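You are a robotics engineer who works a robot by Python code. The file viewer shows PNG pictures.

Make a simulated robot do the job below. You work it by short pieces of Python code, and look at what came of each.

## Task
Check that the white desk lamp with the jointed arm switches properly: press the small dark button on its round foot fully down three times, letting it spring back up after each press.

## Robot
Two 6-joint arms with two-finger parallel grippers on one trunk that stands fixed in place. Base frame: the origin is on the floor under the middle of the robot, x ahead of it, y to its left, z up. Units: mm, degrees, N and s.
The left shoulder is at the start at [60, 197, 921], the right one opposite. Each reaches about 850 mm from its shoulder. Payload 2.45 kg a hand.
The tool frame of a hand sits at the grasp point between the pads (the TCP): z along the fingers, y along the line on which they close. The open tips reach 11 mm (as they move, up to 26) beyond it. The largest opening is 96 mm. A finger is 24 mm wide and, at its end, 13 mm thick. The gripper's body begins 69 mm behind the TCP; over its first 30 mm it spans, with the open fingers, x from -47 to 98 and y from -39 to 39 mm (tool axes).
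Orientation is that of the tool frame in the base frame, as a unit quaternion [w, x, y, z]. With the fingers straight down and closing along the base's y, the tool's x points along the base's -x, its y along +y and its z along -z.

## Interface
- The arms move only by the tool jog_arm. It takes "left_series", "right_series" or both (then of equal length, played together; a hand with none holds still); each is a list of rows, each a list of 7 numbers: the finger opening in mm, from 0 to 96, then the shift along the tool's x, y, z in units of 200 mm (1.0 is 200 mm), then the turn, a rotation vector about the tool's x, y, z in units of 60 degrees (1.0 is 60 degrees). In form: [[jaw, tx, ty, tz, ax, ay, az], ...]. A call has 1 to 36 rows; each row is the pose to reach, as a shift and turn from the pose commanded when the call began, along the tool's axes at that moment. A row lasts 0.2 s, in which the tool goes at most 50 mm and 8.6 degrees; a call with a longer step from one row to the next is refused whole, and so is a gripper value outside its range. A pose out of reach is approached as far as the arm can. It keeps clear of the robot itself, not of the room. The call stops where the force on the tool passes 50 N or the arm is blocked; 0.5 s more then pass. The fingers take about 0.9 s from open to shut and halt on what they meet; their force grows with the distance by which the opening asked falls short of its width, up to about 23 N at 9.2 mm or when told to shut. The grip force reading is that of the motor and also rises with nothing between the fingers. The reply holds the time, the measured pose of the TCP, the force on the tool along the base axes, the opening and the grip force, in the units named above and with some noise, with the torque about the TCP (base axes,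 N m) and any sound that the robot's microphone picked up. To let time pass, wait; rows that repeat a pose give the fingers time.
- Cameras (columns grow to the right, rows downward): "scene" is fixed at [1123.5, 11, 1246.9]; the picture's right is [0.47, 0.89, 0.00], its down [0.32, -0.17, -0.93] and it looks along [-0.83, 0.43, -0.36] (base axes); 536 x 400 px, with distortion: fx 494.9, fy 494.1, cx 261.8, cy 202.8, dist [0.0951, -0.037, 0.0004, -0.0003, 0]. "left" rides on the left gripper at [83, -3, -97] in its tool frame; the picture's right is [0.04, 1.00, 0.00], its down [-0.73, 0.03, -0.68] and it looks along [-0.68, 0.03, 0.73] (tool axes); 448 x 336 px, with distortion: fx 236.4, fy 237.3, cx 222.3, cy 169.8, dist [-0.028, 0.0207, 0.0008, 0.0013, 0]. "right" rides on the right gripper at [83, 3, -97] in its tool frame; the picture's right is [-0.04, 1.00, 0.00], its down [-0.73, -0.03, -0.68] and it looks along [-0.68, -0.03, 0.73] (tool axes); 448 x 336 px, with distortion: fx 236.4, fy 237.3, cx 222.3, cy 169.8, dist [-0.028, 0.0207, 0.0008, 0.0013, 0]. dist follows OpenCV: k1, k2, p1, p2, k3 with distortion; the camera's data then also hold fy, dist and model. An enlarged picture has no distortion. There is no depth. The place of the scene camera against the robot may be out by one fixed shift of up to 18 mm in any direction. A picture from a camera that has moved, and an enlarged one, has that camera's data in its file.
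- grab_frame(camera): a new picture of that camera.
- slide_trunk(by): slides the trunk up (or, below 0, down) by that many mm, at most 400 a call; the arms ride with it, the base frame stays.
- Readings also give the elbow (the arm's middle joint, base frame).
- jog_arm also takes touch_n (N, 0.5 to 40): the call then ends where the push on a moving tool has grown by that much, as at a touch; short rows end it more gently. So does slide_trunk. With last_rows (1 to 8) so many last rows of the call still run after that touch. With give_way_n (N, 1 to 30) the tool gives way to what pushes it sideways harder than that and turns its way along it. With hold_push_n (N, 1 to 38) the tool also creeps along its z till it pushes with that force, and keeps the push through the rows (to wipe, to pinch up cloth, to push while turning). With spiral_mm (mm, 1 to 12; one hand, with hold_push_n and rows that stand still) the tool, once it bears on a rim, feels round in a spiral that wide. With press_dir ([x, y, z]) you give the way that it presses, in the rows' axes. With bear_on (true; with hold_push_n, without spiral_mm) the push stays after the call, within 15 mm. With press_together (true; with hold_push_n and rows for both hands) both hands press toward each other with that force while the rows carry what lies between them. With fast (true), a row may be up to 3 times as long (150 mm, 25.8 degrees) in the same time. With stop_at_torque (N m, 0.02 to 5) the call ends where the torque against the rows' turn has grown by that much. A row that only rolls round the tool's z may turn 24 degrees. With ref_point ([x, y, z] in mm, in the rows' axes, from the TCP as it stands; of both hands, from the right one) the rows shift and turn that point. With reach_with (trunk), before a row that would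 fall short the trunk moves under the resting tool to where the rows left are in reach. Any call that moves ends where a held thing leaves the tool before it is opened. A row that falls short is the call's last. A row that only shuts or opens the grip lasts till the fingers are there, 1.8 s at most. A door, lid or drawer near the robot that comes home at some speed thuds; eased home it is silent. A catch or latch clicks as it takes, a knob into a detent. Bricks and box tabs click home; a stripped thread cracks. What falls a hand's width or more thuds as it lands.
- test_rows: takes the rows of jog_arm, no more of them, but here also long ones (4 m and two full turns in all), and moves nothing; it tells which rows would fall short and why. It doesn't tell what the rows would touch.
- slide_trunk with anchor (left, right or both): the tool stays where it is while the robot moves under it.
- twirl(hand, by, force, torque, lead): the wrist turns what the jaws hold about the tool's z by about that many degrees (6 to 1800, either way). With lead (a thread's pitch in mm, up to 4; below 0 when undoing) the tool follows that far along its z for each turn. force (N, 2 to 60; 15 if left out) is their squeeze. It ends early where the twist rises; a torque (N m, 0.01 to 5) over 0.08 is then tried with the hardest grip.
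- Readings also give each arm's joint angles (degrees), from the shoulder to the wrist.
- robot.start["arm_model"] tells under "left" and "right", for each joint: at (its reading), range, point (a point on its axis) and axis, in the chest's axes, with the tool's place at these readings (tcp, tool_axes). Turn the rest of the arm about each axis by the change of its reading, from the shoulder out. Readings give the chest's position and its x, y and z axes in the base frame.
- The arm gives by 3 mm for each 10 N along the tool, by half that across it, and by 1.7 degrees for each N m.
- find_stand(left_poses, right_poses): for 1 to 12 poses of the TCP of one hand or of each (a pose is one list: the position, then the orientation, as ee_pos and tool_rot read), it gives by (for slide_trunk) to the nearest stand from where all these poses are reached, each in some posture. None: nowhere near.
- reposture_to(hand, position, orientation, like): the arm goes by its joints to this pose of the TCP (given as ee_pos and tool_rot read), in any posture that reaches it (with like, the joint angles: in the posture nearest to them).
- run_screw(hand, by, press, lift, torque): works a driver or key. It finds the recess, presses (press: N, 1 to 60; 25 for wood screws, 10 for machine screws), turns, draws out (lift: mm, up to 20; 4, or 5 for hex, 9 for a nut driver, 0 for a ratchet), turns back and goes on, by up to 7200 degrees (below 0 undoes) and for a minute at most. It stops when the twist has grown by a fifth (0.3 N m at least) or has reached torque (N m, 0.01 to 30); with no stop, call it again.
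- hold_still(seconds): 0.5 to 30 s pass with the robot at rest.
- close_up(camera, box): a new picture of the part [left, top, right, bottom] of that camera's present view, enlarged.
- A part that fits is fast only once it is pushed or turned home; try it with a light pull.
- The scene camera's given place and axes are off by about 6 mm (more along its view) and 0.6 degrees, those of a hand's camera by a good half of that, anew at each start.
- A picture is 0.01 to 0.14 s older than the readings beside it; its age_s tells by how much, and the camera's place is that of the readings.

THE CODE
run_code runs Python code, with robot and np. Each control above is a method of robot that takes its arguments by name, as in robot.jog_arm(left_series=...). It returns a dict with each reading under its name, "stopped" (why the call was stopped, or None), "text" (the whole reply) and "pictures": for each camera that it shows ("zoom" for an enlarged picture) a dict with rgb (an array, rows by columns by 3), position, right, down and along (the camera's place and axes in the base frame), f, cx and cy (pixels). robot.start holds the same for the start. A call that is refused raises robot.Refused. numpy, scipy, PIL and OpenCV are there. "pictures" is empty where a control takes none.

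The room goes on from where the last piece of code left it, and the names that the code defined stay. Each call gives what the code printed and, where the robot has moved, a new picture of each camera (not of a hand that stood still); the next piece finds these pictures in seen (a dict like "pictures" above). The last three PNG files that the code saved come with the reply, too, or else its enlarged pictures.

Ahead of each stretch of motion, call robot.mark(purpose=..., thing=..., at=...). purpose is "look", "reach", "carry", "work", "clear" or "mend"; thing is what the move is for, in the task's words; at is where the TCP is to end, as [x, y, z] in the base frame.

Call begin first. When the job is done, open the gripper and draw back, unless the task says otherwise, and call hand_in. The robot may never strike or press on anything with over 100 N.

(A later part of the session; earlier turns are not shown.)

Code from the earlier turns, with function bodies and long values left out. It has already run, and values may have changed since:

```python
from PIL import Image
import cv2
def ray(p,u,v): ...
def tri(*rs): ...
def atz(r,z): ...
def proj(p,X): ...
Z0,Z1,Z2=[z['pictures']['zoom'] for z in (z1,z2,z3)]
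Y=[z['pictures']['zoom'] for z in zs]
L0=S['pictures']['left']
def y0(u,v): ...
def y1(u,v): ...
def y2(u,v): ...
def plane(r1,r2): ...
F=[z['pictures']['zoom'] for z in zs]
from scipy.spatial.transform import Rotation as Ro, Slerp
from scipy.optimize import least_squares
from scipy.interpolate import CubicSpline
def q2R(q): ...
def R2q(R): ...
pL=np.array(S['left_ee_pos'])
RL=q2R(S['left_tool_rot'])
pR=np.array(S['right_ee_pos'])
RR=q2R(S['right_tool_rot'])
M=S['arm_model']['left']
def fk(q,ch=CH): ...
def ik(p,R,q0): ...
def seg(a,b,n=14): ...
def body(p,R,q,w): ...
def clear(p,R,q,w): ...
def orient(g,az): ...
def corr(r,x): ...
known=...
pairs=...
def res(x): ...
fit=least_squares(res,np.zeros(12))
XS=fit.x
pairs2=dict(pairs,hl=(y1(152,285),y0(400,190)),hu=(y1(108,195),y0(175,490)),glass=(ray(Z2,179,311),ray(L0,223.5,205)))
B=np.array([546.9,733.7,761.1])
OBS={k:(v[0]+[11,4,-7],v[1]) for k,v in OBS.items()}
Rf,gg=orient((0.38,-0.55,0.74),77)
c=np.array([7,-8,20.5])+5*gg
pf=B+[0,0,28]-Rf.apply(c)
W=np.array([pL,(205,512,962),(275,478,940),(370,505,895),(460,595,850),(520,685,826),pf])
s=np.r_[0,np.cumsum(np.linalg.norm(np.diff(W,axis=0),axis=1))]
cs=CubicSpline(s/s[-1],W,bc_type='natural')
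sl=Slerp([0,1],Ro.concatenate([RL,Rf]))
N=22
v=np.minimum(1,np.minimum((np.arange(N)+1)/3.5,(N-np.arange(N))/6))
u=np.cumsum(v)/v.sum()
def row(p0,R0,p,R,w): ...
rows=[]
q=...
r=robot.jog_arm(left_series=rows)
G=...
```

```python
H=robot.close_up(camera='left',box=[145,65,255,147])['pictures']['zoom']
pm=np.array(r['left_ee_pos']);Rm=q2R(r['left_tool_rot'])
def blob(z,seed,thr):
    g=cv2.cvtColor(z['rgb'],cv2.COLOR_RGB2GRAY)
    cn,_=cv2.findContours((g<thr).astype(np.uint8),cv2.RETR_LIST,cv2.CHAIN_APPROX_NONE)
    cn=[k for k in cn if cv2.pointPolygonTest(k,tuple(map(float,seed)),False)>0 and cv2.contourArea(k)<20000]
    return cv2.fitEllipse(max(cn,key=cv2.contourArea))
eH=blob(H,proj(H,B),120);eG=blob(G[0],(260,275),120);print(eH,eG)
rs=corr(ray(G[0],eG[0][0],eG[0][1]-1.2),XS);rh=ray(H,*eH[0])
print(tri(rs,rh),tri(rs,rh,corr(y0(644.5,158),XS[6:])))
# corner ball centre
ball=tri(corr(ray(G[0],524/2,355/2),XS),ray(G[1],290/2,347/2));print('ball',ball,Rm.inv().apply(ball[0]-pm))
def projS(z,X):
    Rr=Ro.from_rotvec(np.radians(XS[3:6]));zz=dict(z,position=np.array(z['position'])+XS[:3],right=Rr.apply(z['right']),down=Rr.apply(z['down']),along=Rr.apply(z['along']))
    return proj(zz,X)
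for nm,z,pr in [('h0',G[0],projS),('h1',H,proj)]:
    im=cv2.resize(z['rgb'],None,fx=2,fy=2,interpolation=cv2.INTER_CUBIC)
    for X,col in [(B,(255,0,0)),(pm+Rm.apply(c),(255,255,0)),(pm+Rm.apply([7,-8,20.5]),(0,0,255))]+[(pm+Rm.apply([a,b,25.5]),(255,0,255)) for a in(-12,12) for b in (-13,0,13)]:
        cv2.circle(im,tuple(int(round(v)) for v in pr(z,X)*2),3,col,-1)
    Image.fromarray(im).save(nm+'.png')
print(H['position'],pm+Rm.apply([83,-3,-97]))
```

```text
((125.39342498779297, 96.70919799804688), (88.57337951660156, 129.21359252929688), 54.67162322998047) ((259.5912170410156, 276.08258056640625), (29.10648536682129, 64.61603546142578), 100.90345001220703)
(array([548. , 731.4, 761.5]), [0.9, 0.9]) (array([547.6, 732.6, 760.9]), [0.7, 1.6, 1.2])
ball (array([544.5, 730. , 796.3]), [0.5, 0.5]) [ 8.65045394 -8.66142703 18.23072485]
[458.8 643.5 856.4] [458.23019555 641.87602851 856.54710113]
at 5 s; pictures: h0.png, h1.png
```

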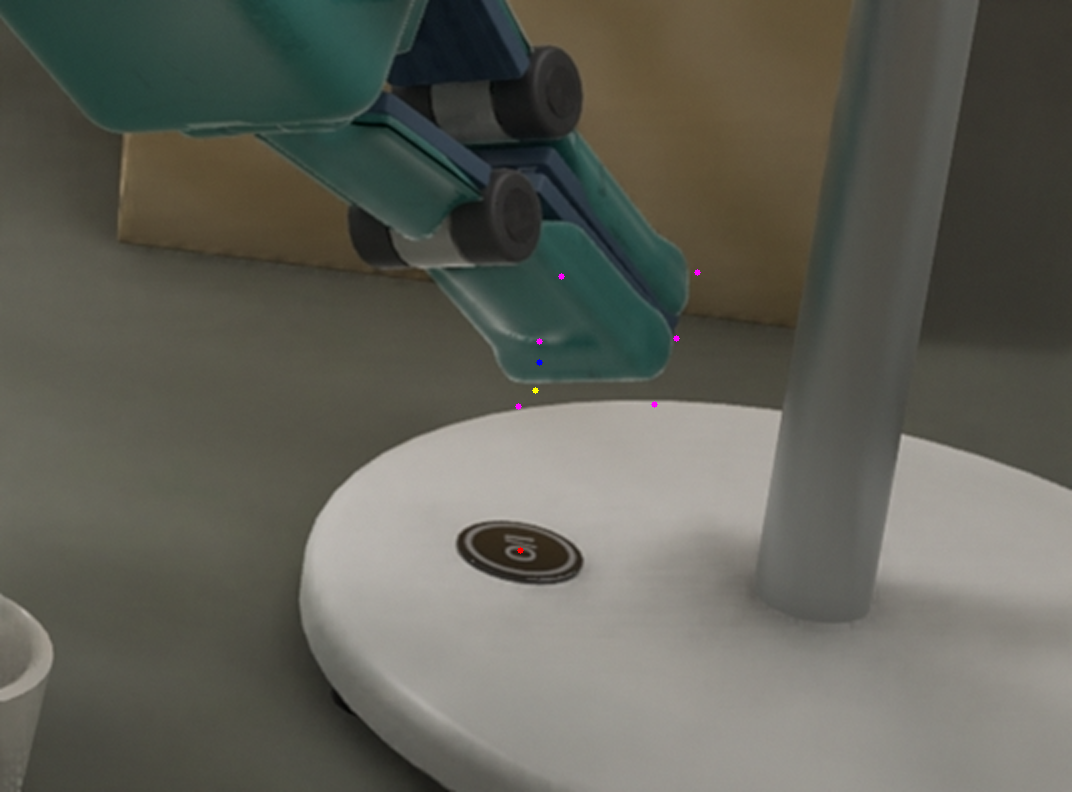

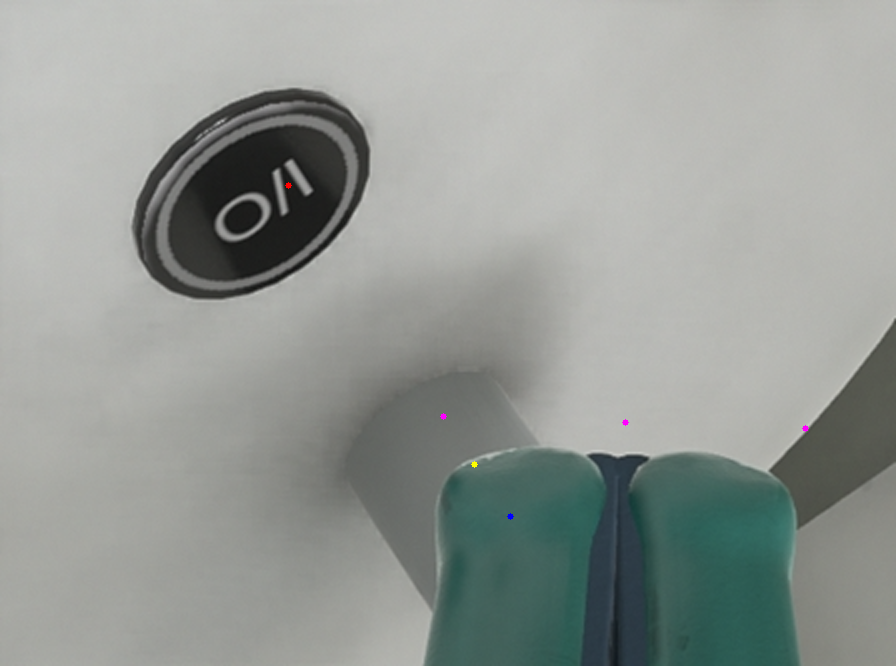

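```python
def shots(tag):
    out=[robot.close_up(camera='left',box=[165,90,255,157])['pictures']['zoom'],robot.close_up(camera='scene',box=[405,228,495,295])['pictures']['zoom'],robot.close_up(camera='scene',box=[270,110,536,310])['pictures']['zoom']]
    for i,z in enumerate(out):
        im=Image.fromarray(z['rgb']);im.resize((im.width*2,im.height*2),Image.LANCZOS).save(f'{tag}{i}.png')
    return out
def brief(r): print({k:r[k] for k in r if k in('stopped','clock','left_ee_pos','left_tool_rot','left_ft_force','left_moment')}, [l for l in r['text'].split('\n') if not l.startswith(('left','right','chest','trunk','clock'))])
def vrows(ds): return [[0.0]+(Rf.inv().apply(d)/200).tolist()+[0,0,0] for d in ds]
pre=robot.close_up(camera='scene',box=[270,110,536,310])['pictures']['zoom']
ds=[(0.6,0.4,-7),(1.4,0.9,-16),(1.8,1.2,-23),(1.8,1.2,-27)]+[(1.8,1.2,-27-1.0*k) for k in range(1,14)]
robot.mark(purpose='work',thing='small dark button on the lamp foot (press 1 of 3)',at=[548,728,783])
r1=robot.jog_arm(left_series=vrows(ds),touch_n=9);brief(r1)
P1=shots('p')
```

```text
{'stopped': "stopped in row 15 (left hand): the force on the tool changed by as much as was asked; the commanded pose now lies on the row's line, as far along as the tool got", 'clock': 9.2, 'left_ee_pos': [547.0, 726.9, 786.3], 'left_tool_rot': [0.144, -0.176, 0.917, 0.329], 'left_ft_force': [-0.7, 0.1, 3.3], 'left_moment': [0.03, 0.02, 0.02]} ['heard: click', "stopped in row 15 (left hand): the force on the tool changed by as much as was asked; the commanded pose now lies on the row's line, as far along as the tool got"]
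at 9 s; pictures: scene, left, p0.png, p1.png, p2.png
```

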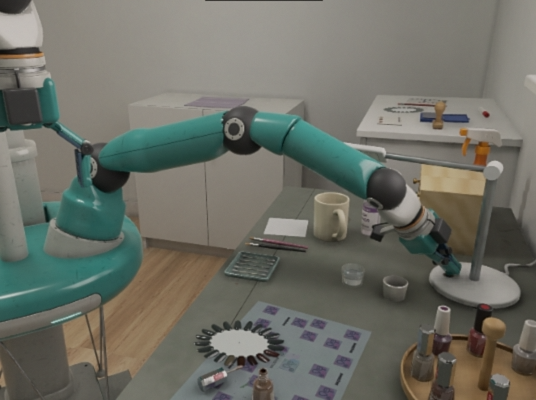

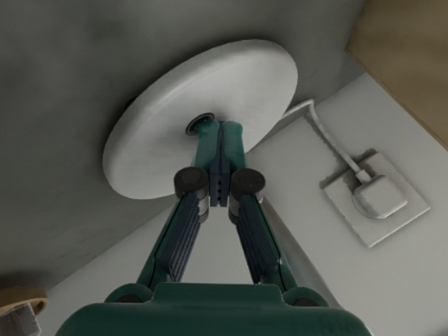

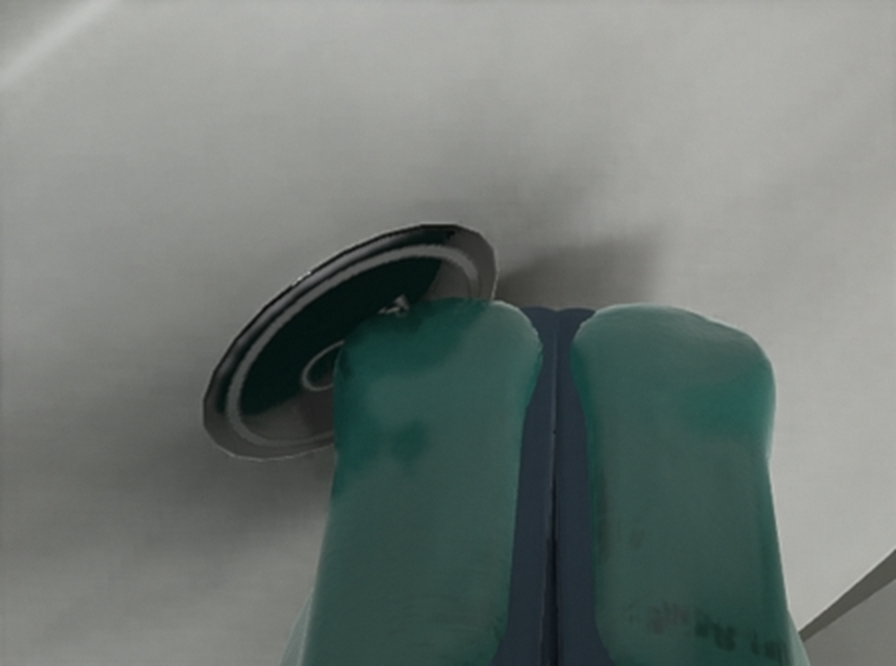

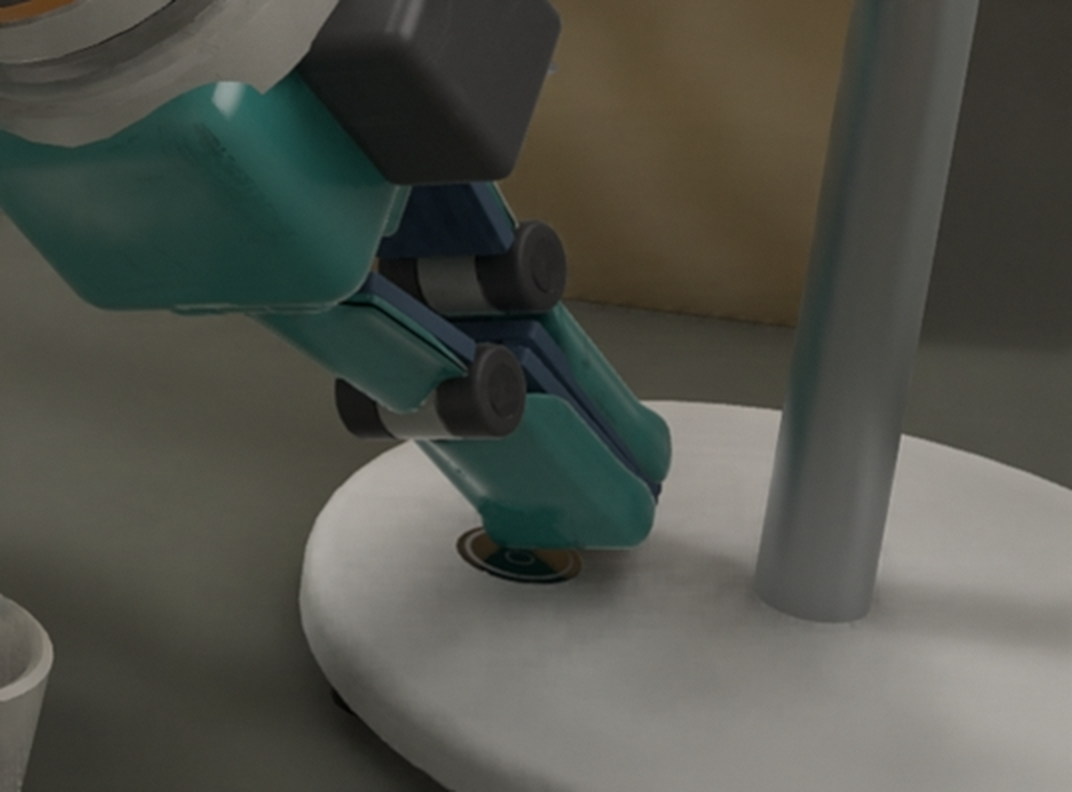

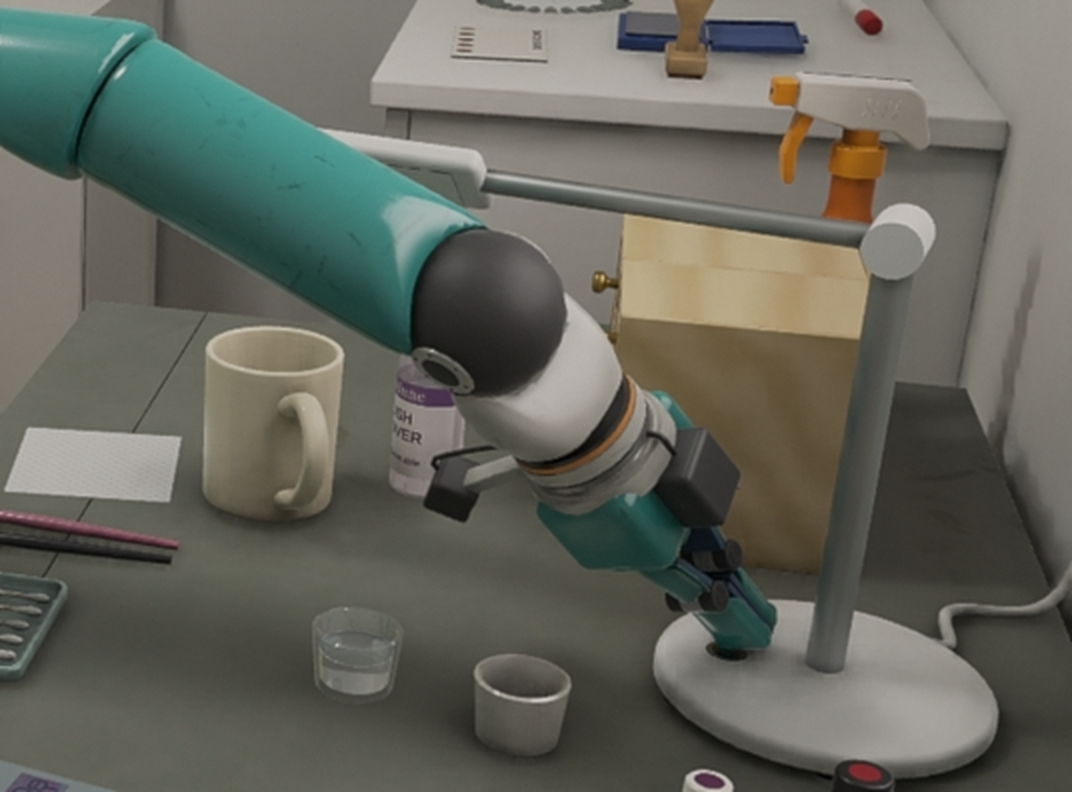

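```python
robot.mark(purpose='work',thing='small dark button on the lamp foot (let it spring back after press 1)',at=[547,727,795])
r1u=robot.jog_arm(left_series=vrows([(0,0,4),(0,0,9)]));brief(r1u)
U1=shots('u')
```

```text
{'stopped': None, 'clock': 10.0, 'left_ee_pos': [548.0, 726.6, 794.9], 'left_tool_rot': [0.145, -0.176, 0.917, 0.328], 'left_ft_force': [0.1, 0.4, 0.3], 'left_moment': [0.0, 0.0, -0.02]} []
at 10 s; pictures: scene, left, u0.png, u1.png, u2.png
```

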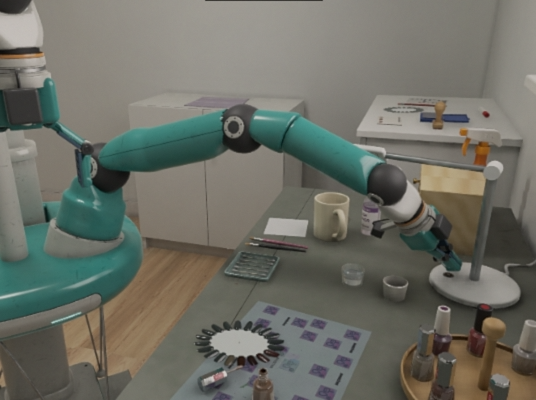

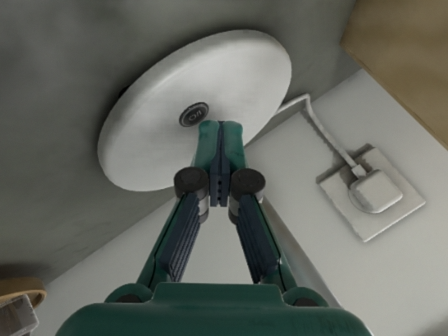

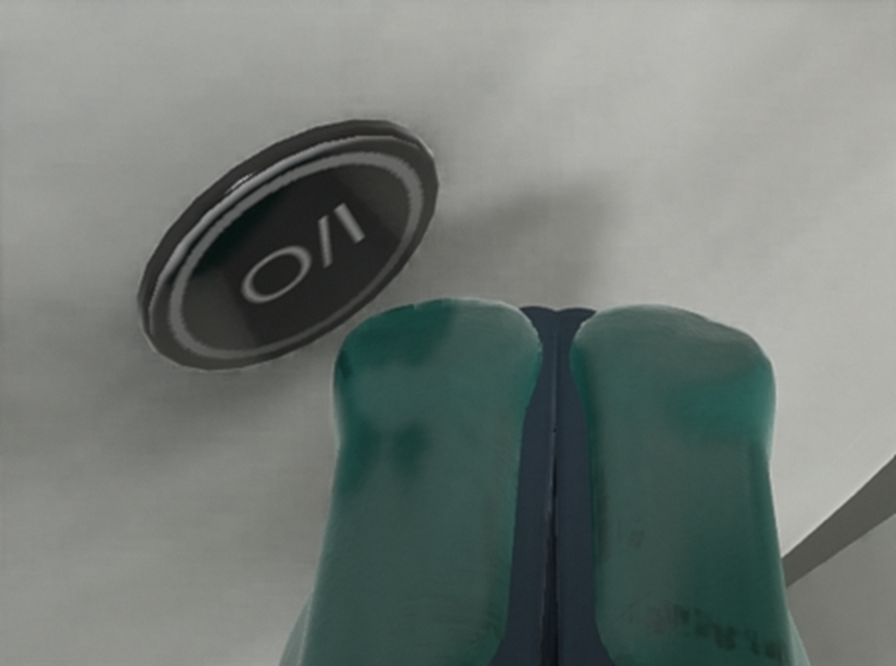

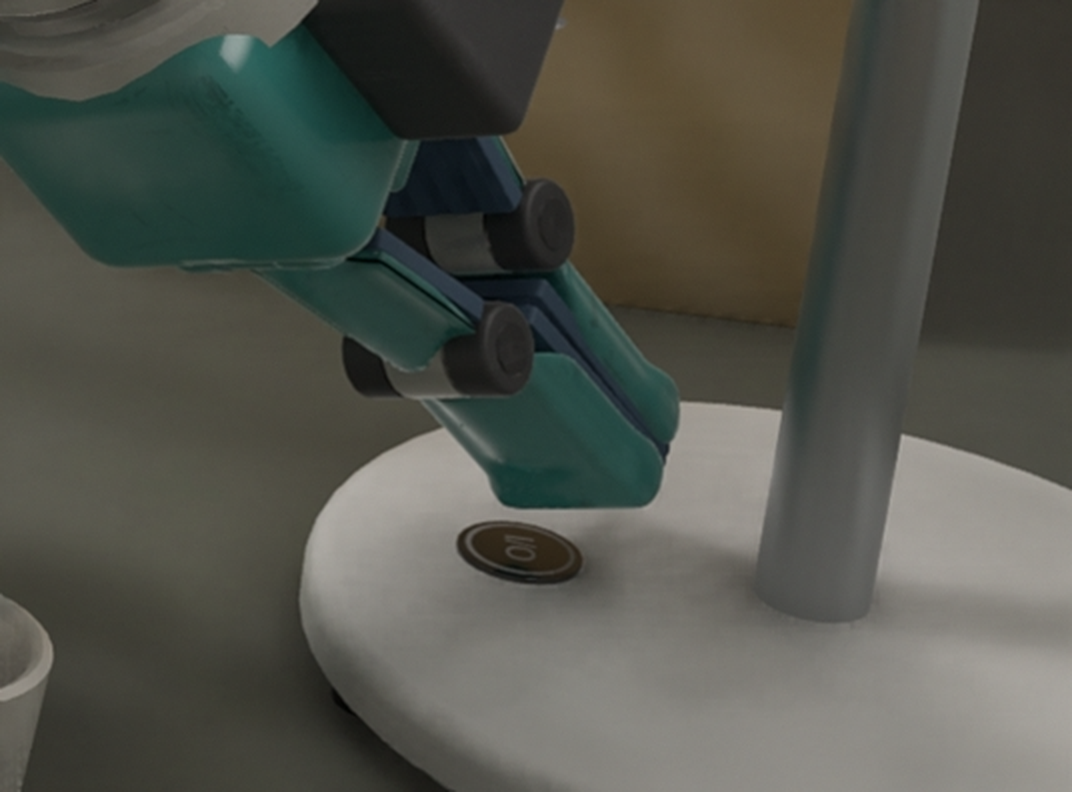

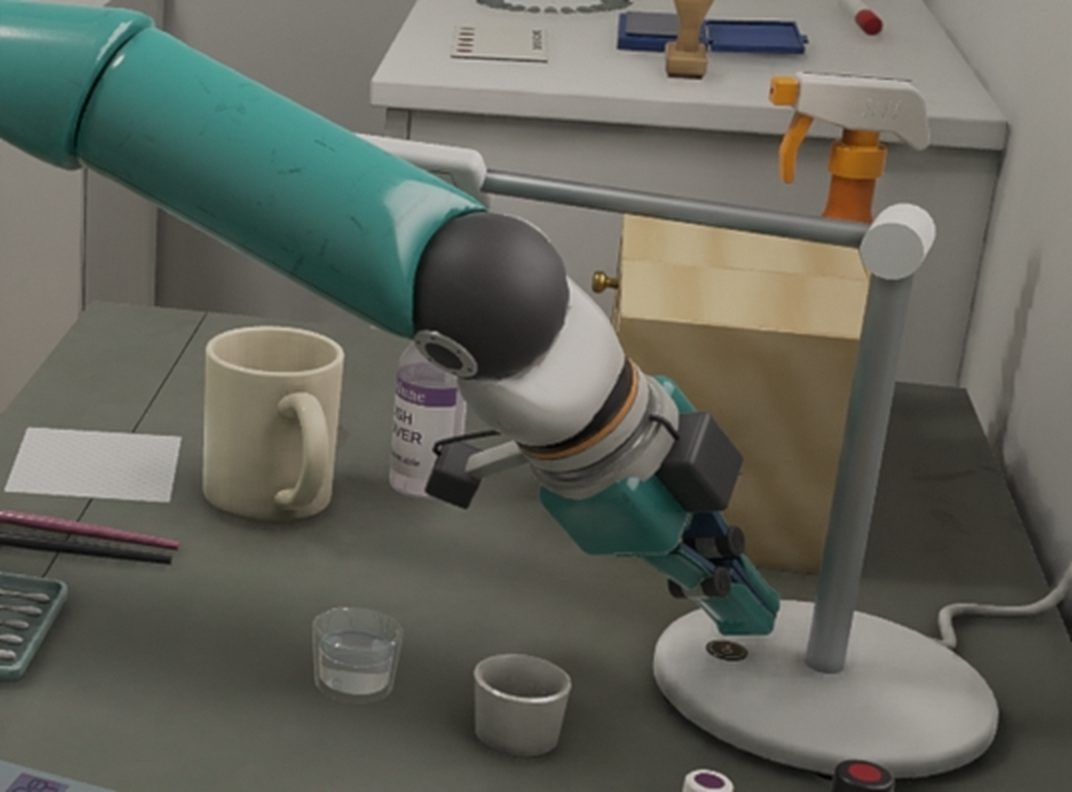

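```python
def press():
    ds=[(0,0,-3),(0,0,-6)]+[(0,0,-6-1.0*k) for k in range(1,12)]
    z=ds[-1][2];ds+=[(0,0,z+4),(0,0,z+9)]
    return robot.jog_arm(left_series=vrows(ds),touch_n=9,last_rows=2)
robot.mark(purpose='work',thing='small dark button on the lamp foot (press 2 of 3 and release)',at=[548,727,795])
r2=press();brief(r2)
U2=shots('v')
```

```text
{'stopped': None, 'clock': 13.5, 'left_ee_pos': [548.5, 726.5, 793.9], 'left_tool_rot': [0.146, -0.176, 0.916, 0.331], 'left_ft_force': [0.2, -0.1, 0.1], 'left_moment': [0.01, -0.01, 0.01]} ['a touch in row 12; it went on from row 14', 'heard: click']
at 13 s; pictures: scene, v0.png, v1.png, v2.png
```

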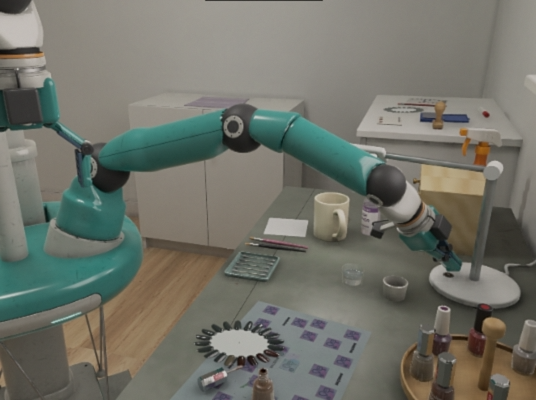

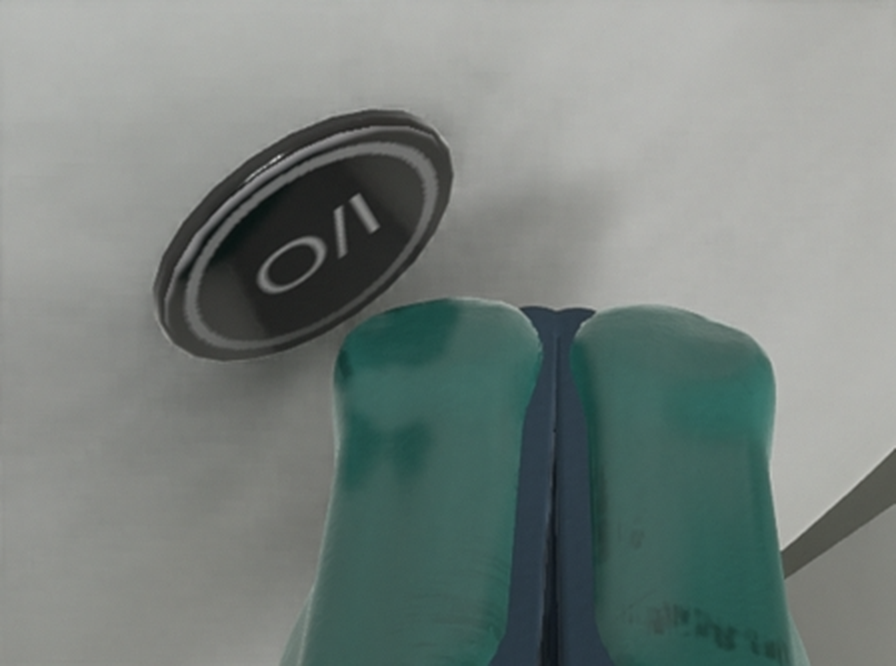

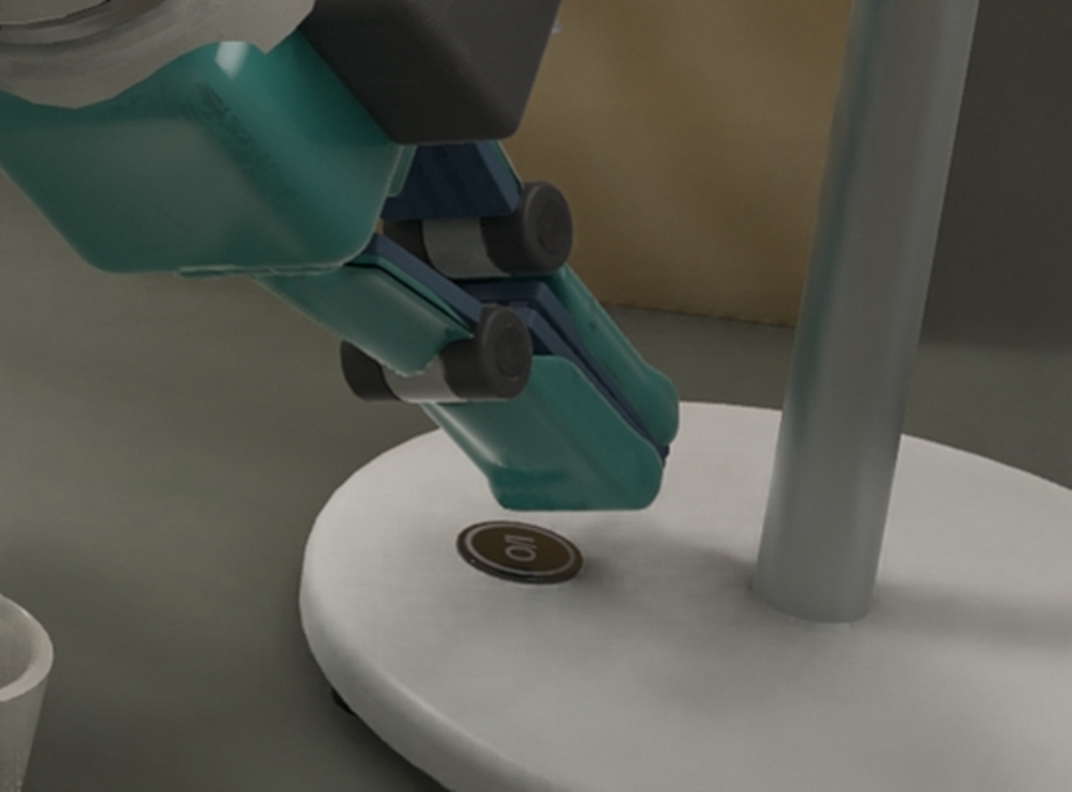

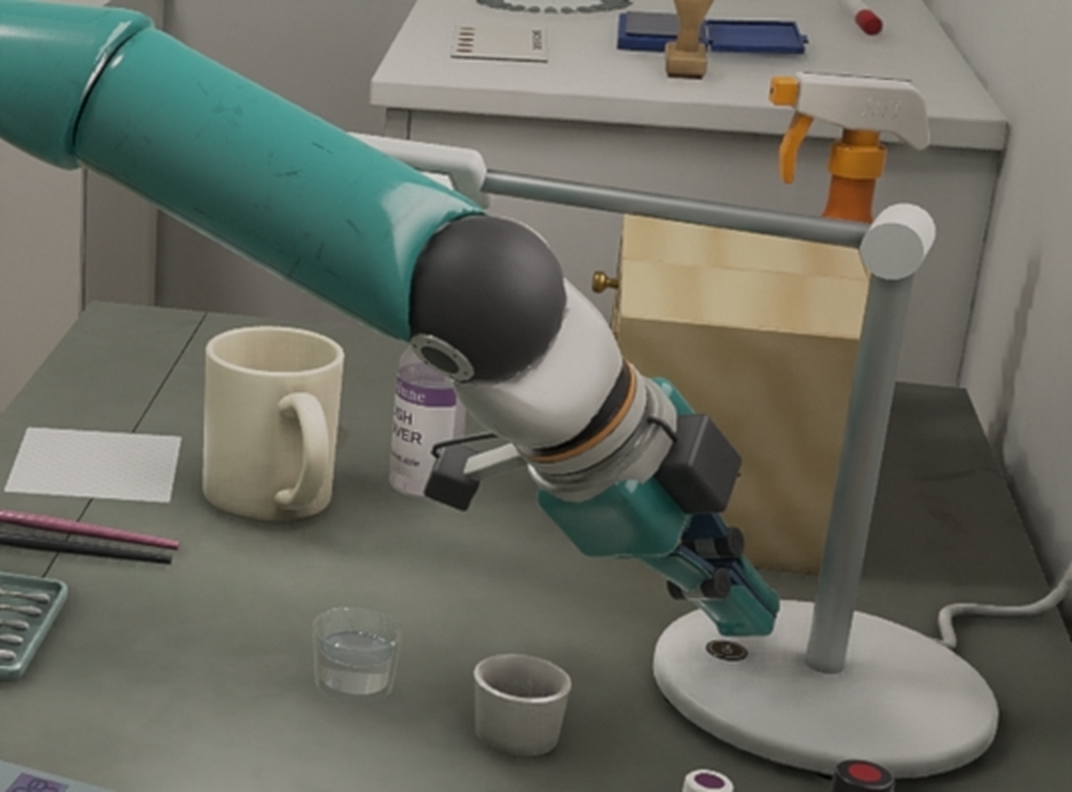

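```python
robot.mark(purpose='work',thing='small dark button on the lamp foot (press 3 of 3 and release)',at=[548,727,794])
r3=press();brief(r3)
U3=shots('w')
```

```text
{'stopped': None, 'clock': 17.0, 'left_ee_pos': [548.7, 726.2, 795.4], 'left_tool_rot': [0.145, -0.176, 0.916, 0.329], 'left_ft_force': [-0.8, -0.1, -0.2], 'left_moment': [-0.01, 0.04, -0.01]} ['a touch in row 12; it went on from row 14', 'heard: click']
at 17 s; pictures: scene, w0.png, w1.png, w2.png
```

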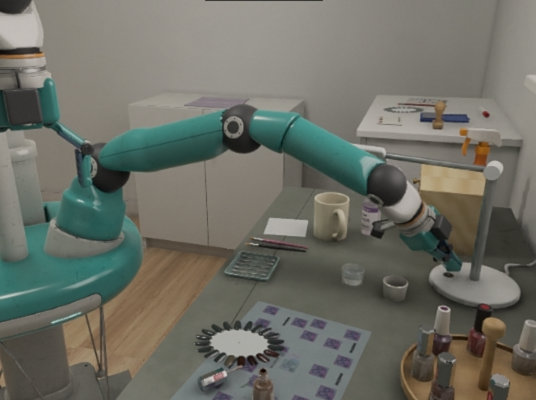

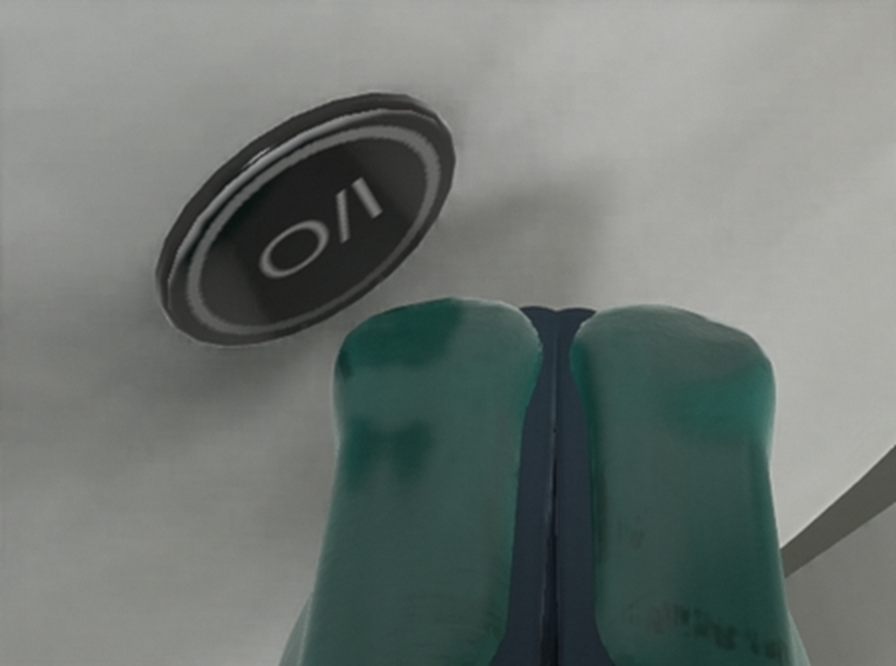

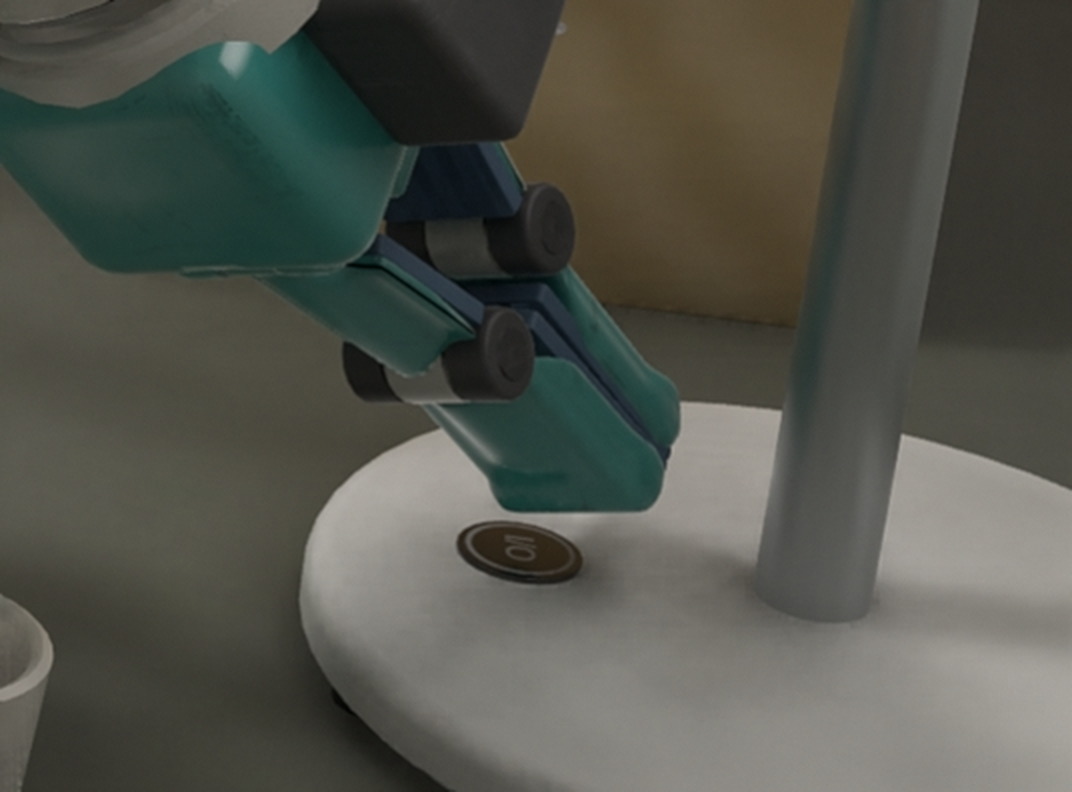

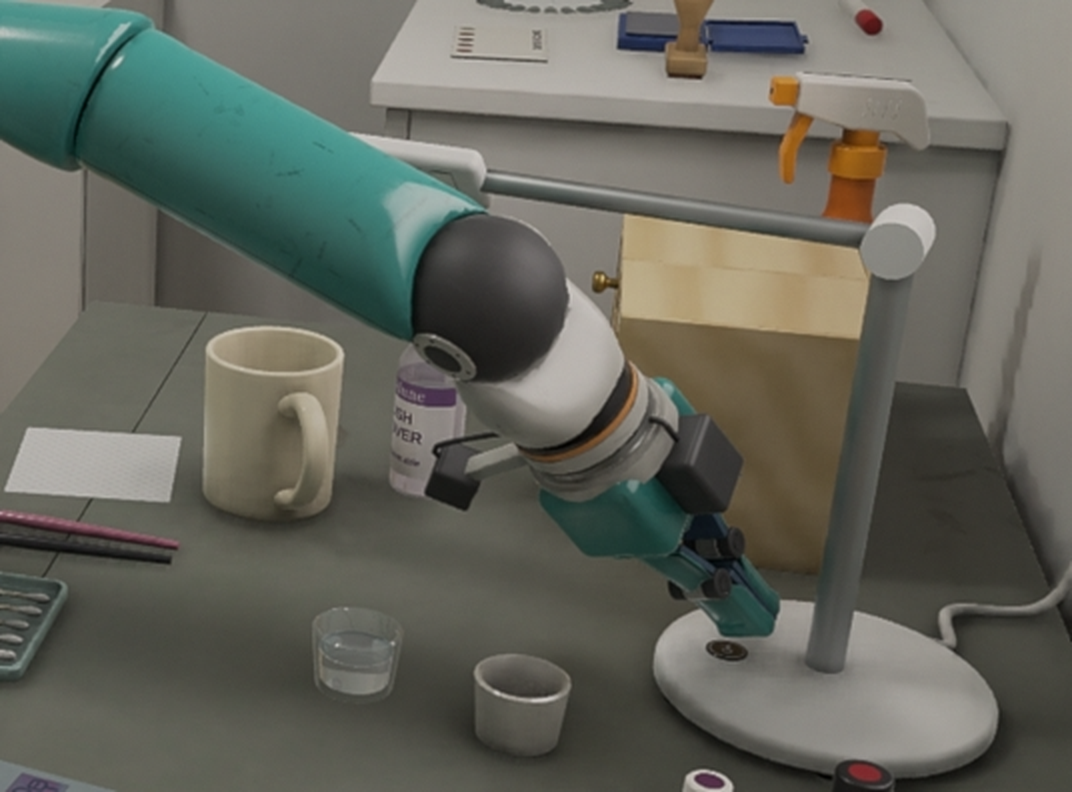

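```python
p0=np.array(r3['left_ee_pos'])
W=np.array([p0,(530,690,825),(490,615,870),(435,520,915)])
s=np.r_[0,np.cumsum(np.linalg.norm(np.diff(W,axis=0),axis=1))];cs=CubicSpline(s/s[-1],W,bc_type='natural')
N=12;v=np.minimum(1,np.minimum((np.arange(N)+1)/3,(N-np.arange(N))/3));u=np.cumsum(v)/v.sum()
rows=[];q=r3['left_joint angles'];worst=[]
for i,t in enumerate(u):
    p=cs(t);w=float(np.clip((i-5)*19.2,0,96));q,e=ik(p,Rf,q);rows.append(row(p0,Rf,p,Rf,w));cl=clear(p,Rf,q,w);worst.append(cl[0][0]);print(i,np.round(p),w,cl)
tt=robot.test_rows(left_series=rows)['text'];print(tt)
if min(worst)>15 and 'every row is in reach' in tt:
    robot.mark(purpose='clear',thing='white desk lamp',at=[435,520,915])
    r4=robot.jog_arm(left_series=rows);print(r4['text'])
    e=robot.close_up(camera='scene',box=[270,110,536,310])['pictures']['zoom'];e2=robot.close_up(camera='scene',box=[428,259,470,291])['pictures']['zoom']
    Image.fromarray(np.vstack([np.hstack([Z2['rgb'],e['rgb']]),np.hstack([Y[2]['rgb'],e2['rgb']])])).save('end.png')
```

```text
0 [545. 720. 801.] 0.0 [(22, 'f1', 'post'), (26, 'f2', 'post'), (45, 'grip', 'post')]
1 [539. 707. 811.] 0.0 [(35, 'f1', 'post'), (40, 'f2', 'post'), (55, 'grip', 'cup')]
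2 [529. 688. 826.] 0.0 [(55, 'f2', 'cup'), (56, 'f1', 'post'), (56, 'grip', 'larm')]
3 [518. 668. 840.] 0.0 [(52, 'f2', 'cup'), (56, 'wrist', 'head'), (57, 'grip', 'head')]
4 [508. 647. 853.] 0.0 [(54, 'f2', 'cup'), (56, 'grip', 'head'), (57, 'wrist', 'head')]
5 [496. 626. 864.] 0.0 [(57, 'grip', 'head'), (62, 'f2', 'cup'), (62, 'wrist', 'head')]
6 [484. 605. 875.] 19.2 [(63, 'grip', 'head'), (69, 'f2', 'glass'), (70, 'f2', 'cup')]
7 [472. 584. 885.] 38.4 [(64, 'f1', 'head'), (69, 'f2', 'glass'), (74, 'grip', 'head')]
8 [460. 562. 896.] 57.599999999999994 [(60, 'f1', 'head'), (76, 'f2', 'glass'), (78, 'f1', 'larm')]
9 [448. 541. 905.] 76.8 [(57, 'f1', 'head'), (76, 'f1', 'larm'), (89, 'f2', 'glass')]
10 [439. 527. 912.] 96.0 [(51, 'f1', 'head'), (74, 'f1', 'larm'), (100, 'f2', 'glass')]
11 [435. 520. 915.] 96.0 [(54, 'f1', 'head'), (79, 'f1', 'larm'), (107, 'f2', 'glass')]
every row is in reach
clock: 19.9
left_ee_pos: [434.2, 520.3, 915.6]
left_tool_rot: [0.146, -0.176, 0.917, 0.327]
left_ft_force: [-0.1, -0.7, -0.8]
left_moment: [0.03, 0.01, 0.03]
left_gripper_width: 96.1
left_grasp_force: 0.0
left_joint angles: [18.4, 10.0, 0.0, 109.7, -75.1, 53.1, 47.2]
left_elbow: [148.4, 335.8, 1214.8]
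right_ee_pos: [503.4, 41.4, 1044.8]
right_tool_rot: [0.0, 0.0, 1.0, -0.001]
right_ft_force: [-0.2, 0.6, 0.3]
right_moment: [0.03, 0.03, -0.03]
right_gripper_width: 96.1
right_grasp_force: 0.0
right_joint angles: [-37.7, 50.0, 0.0, 36.0, -16.4, 105.9, 34.8]
right_elbow: [277.7, -102.1, 1157.8]
left joints allow a turn about the tool's z of: [220.0, -120.0]
trunk travel left (down, up): [-396.0, 194.0]
chest position: [0.5, 1.0, 920.9]
chest axes: [[1.0, 0.0, -0.0006], [0.0, 1.0, -0.0001], [0.0006, 0.0001, 1.0]]
at 20 s; pictures: scene, left, end.png
```

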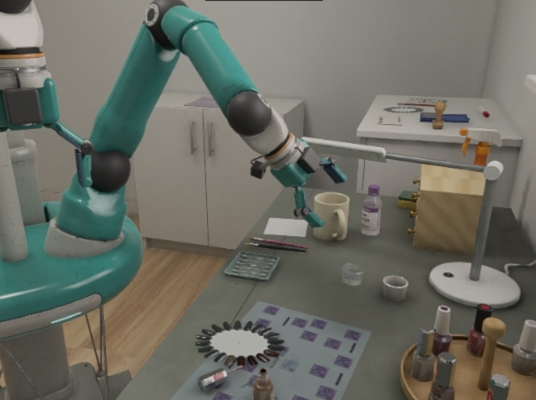

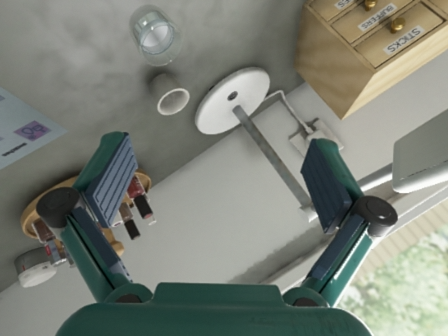

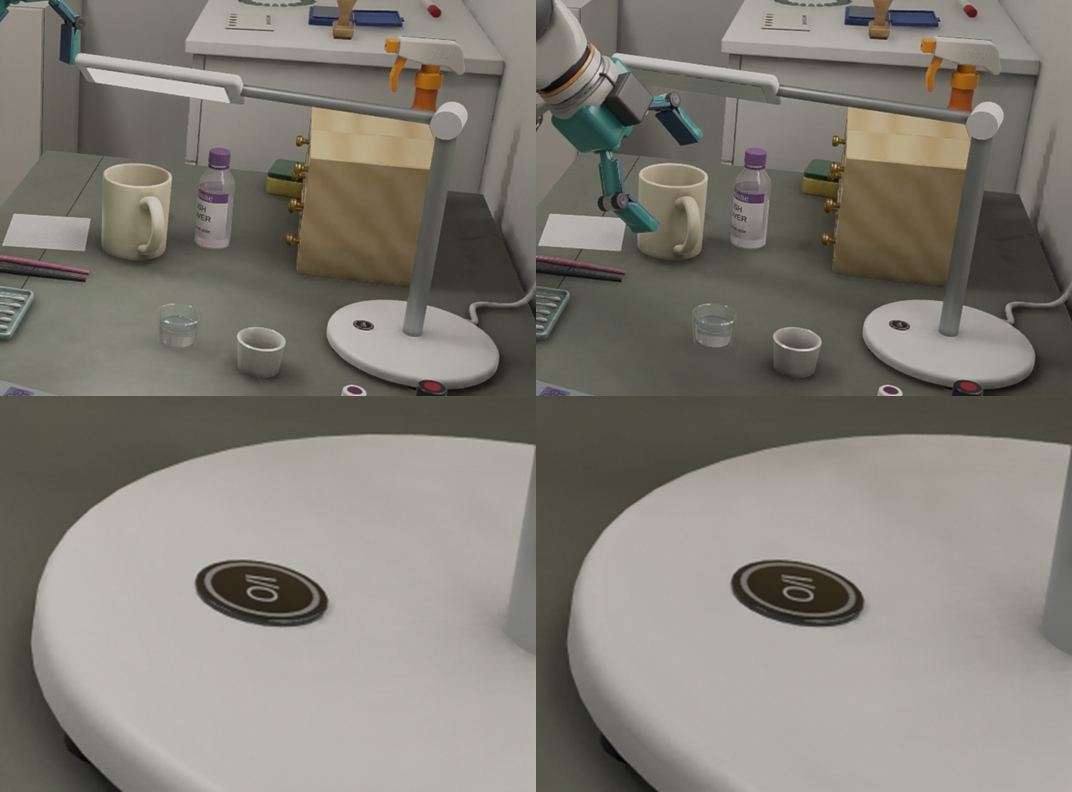

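Request:
hand_in()

```text
Handed in.
```

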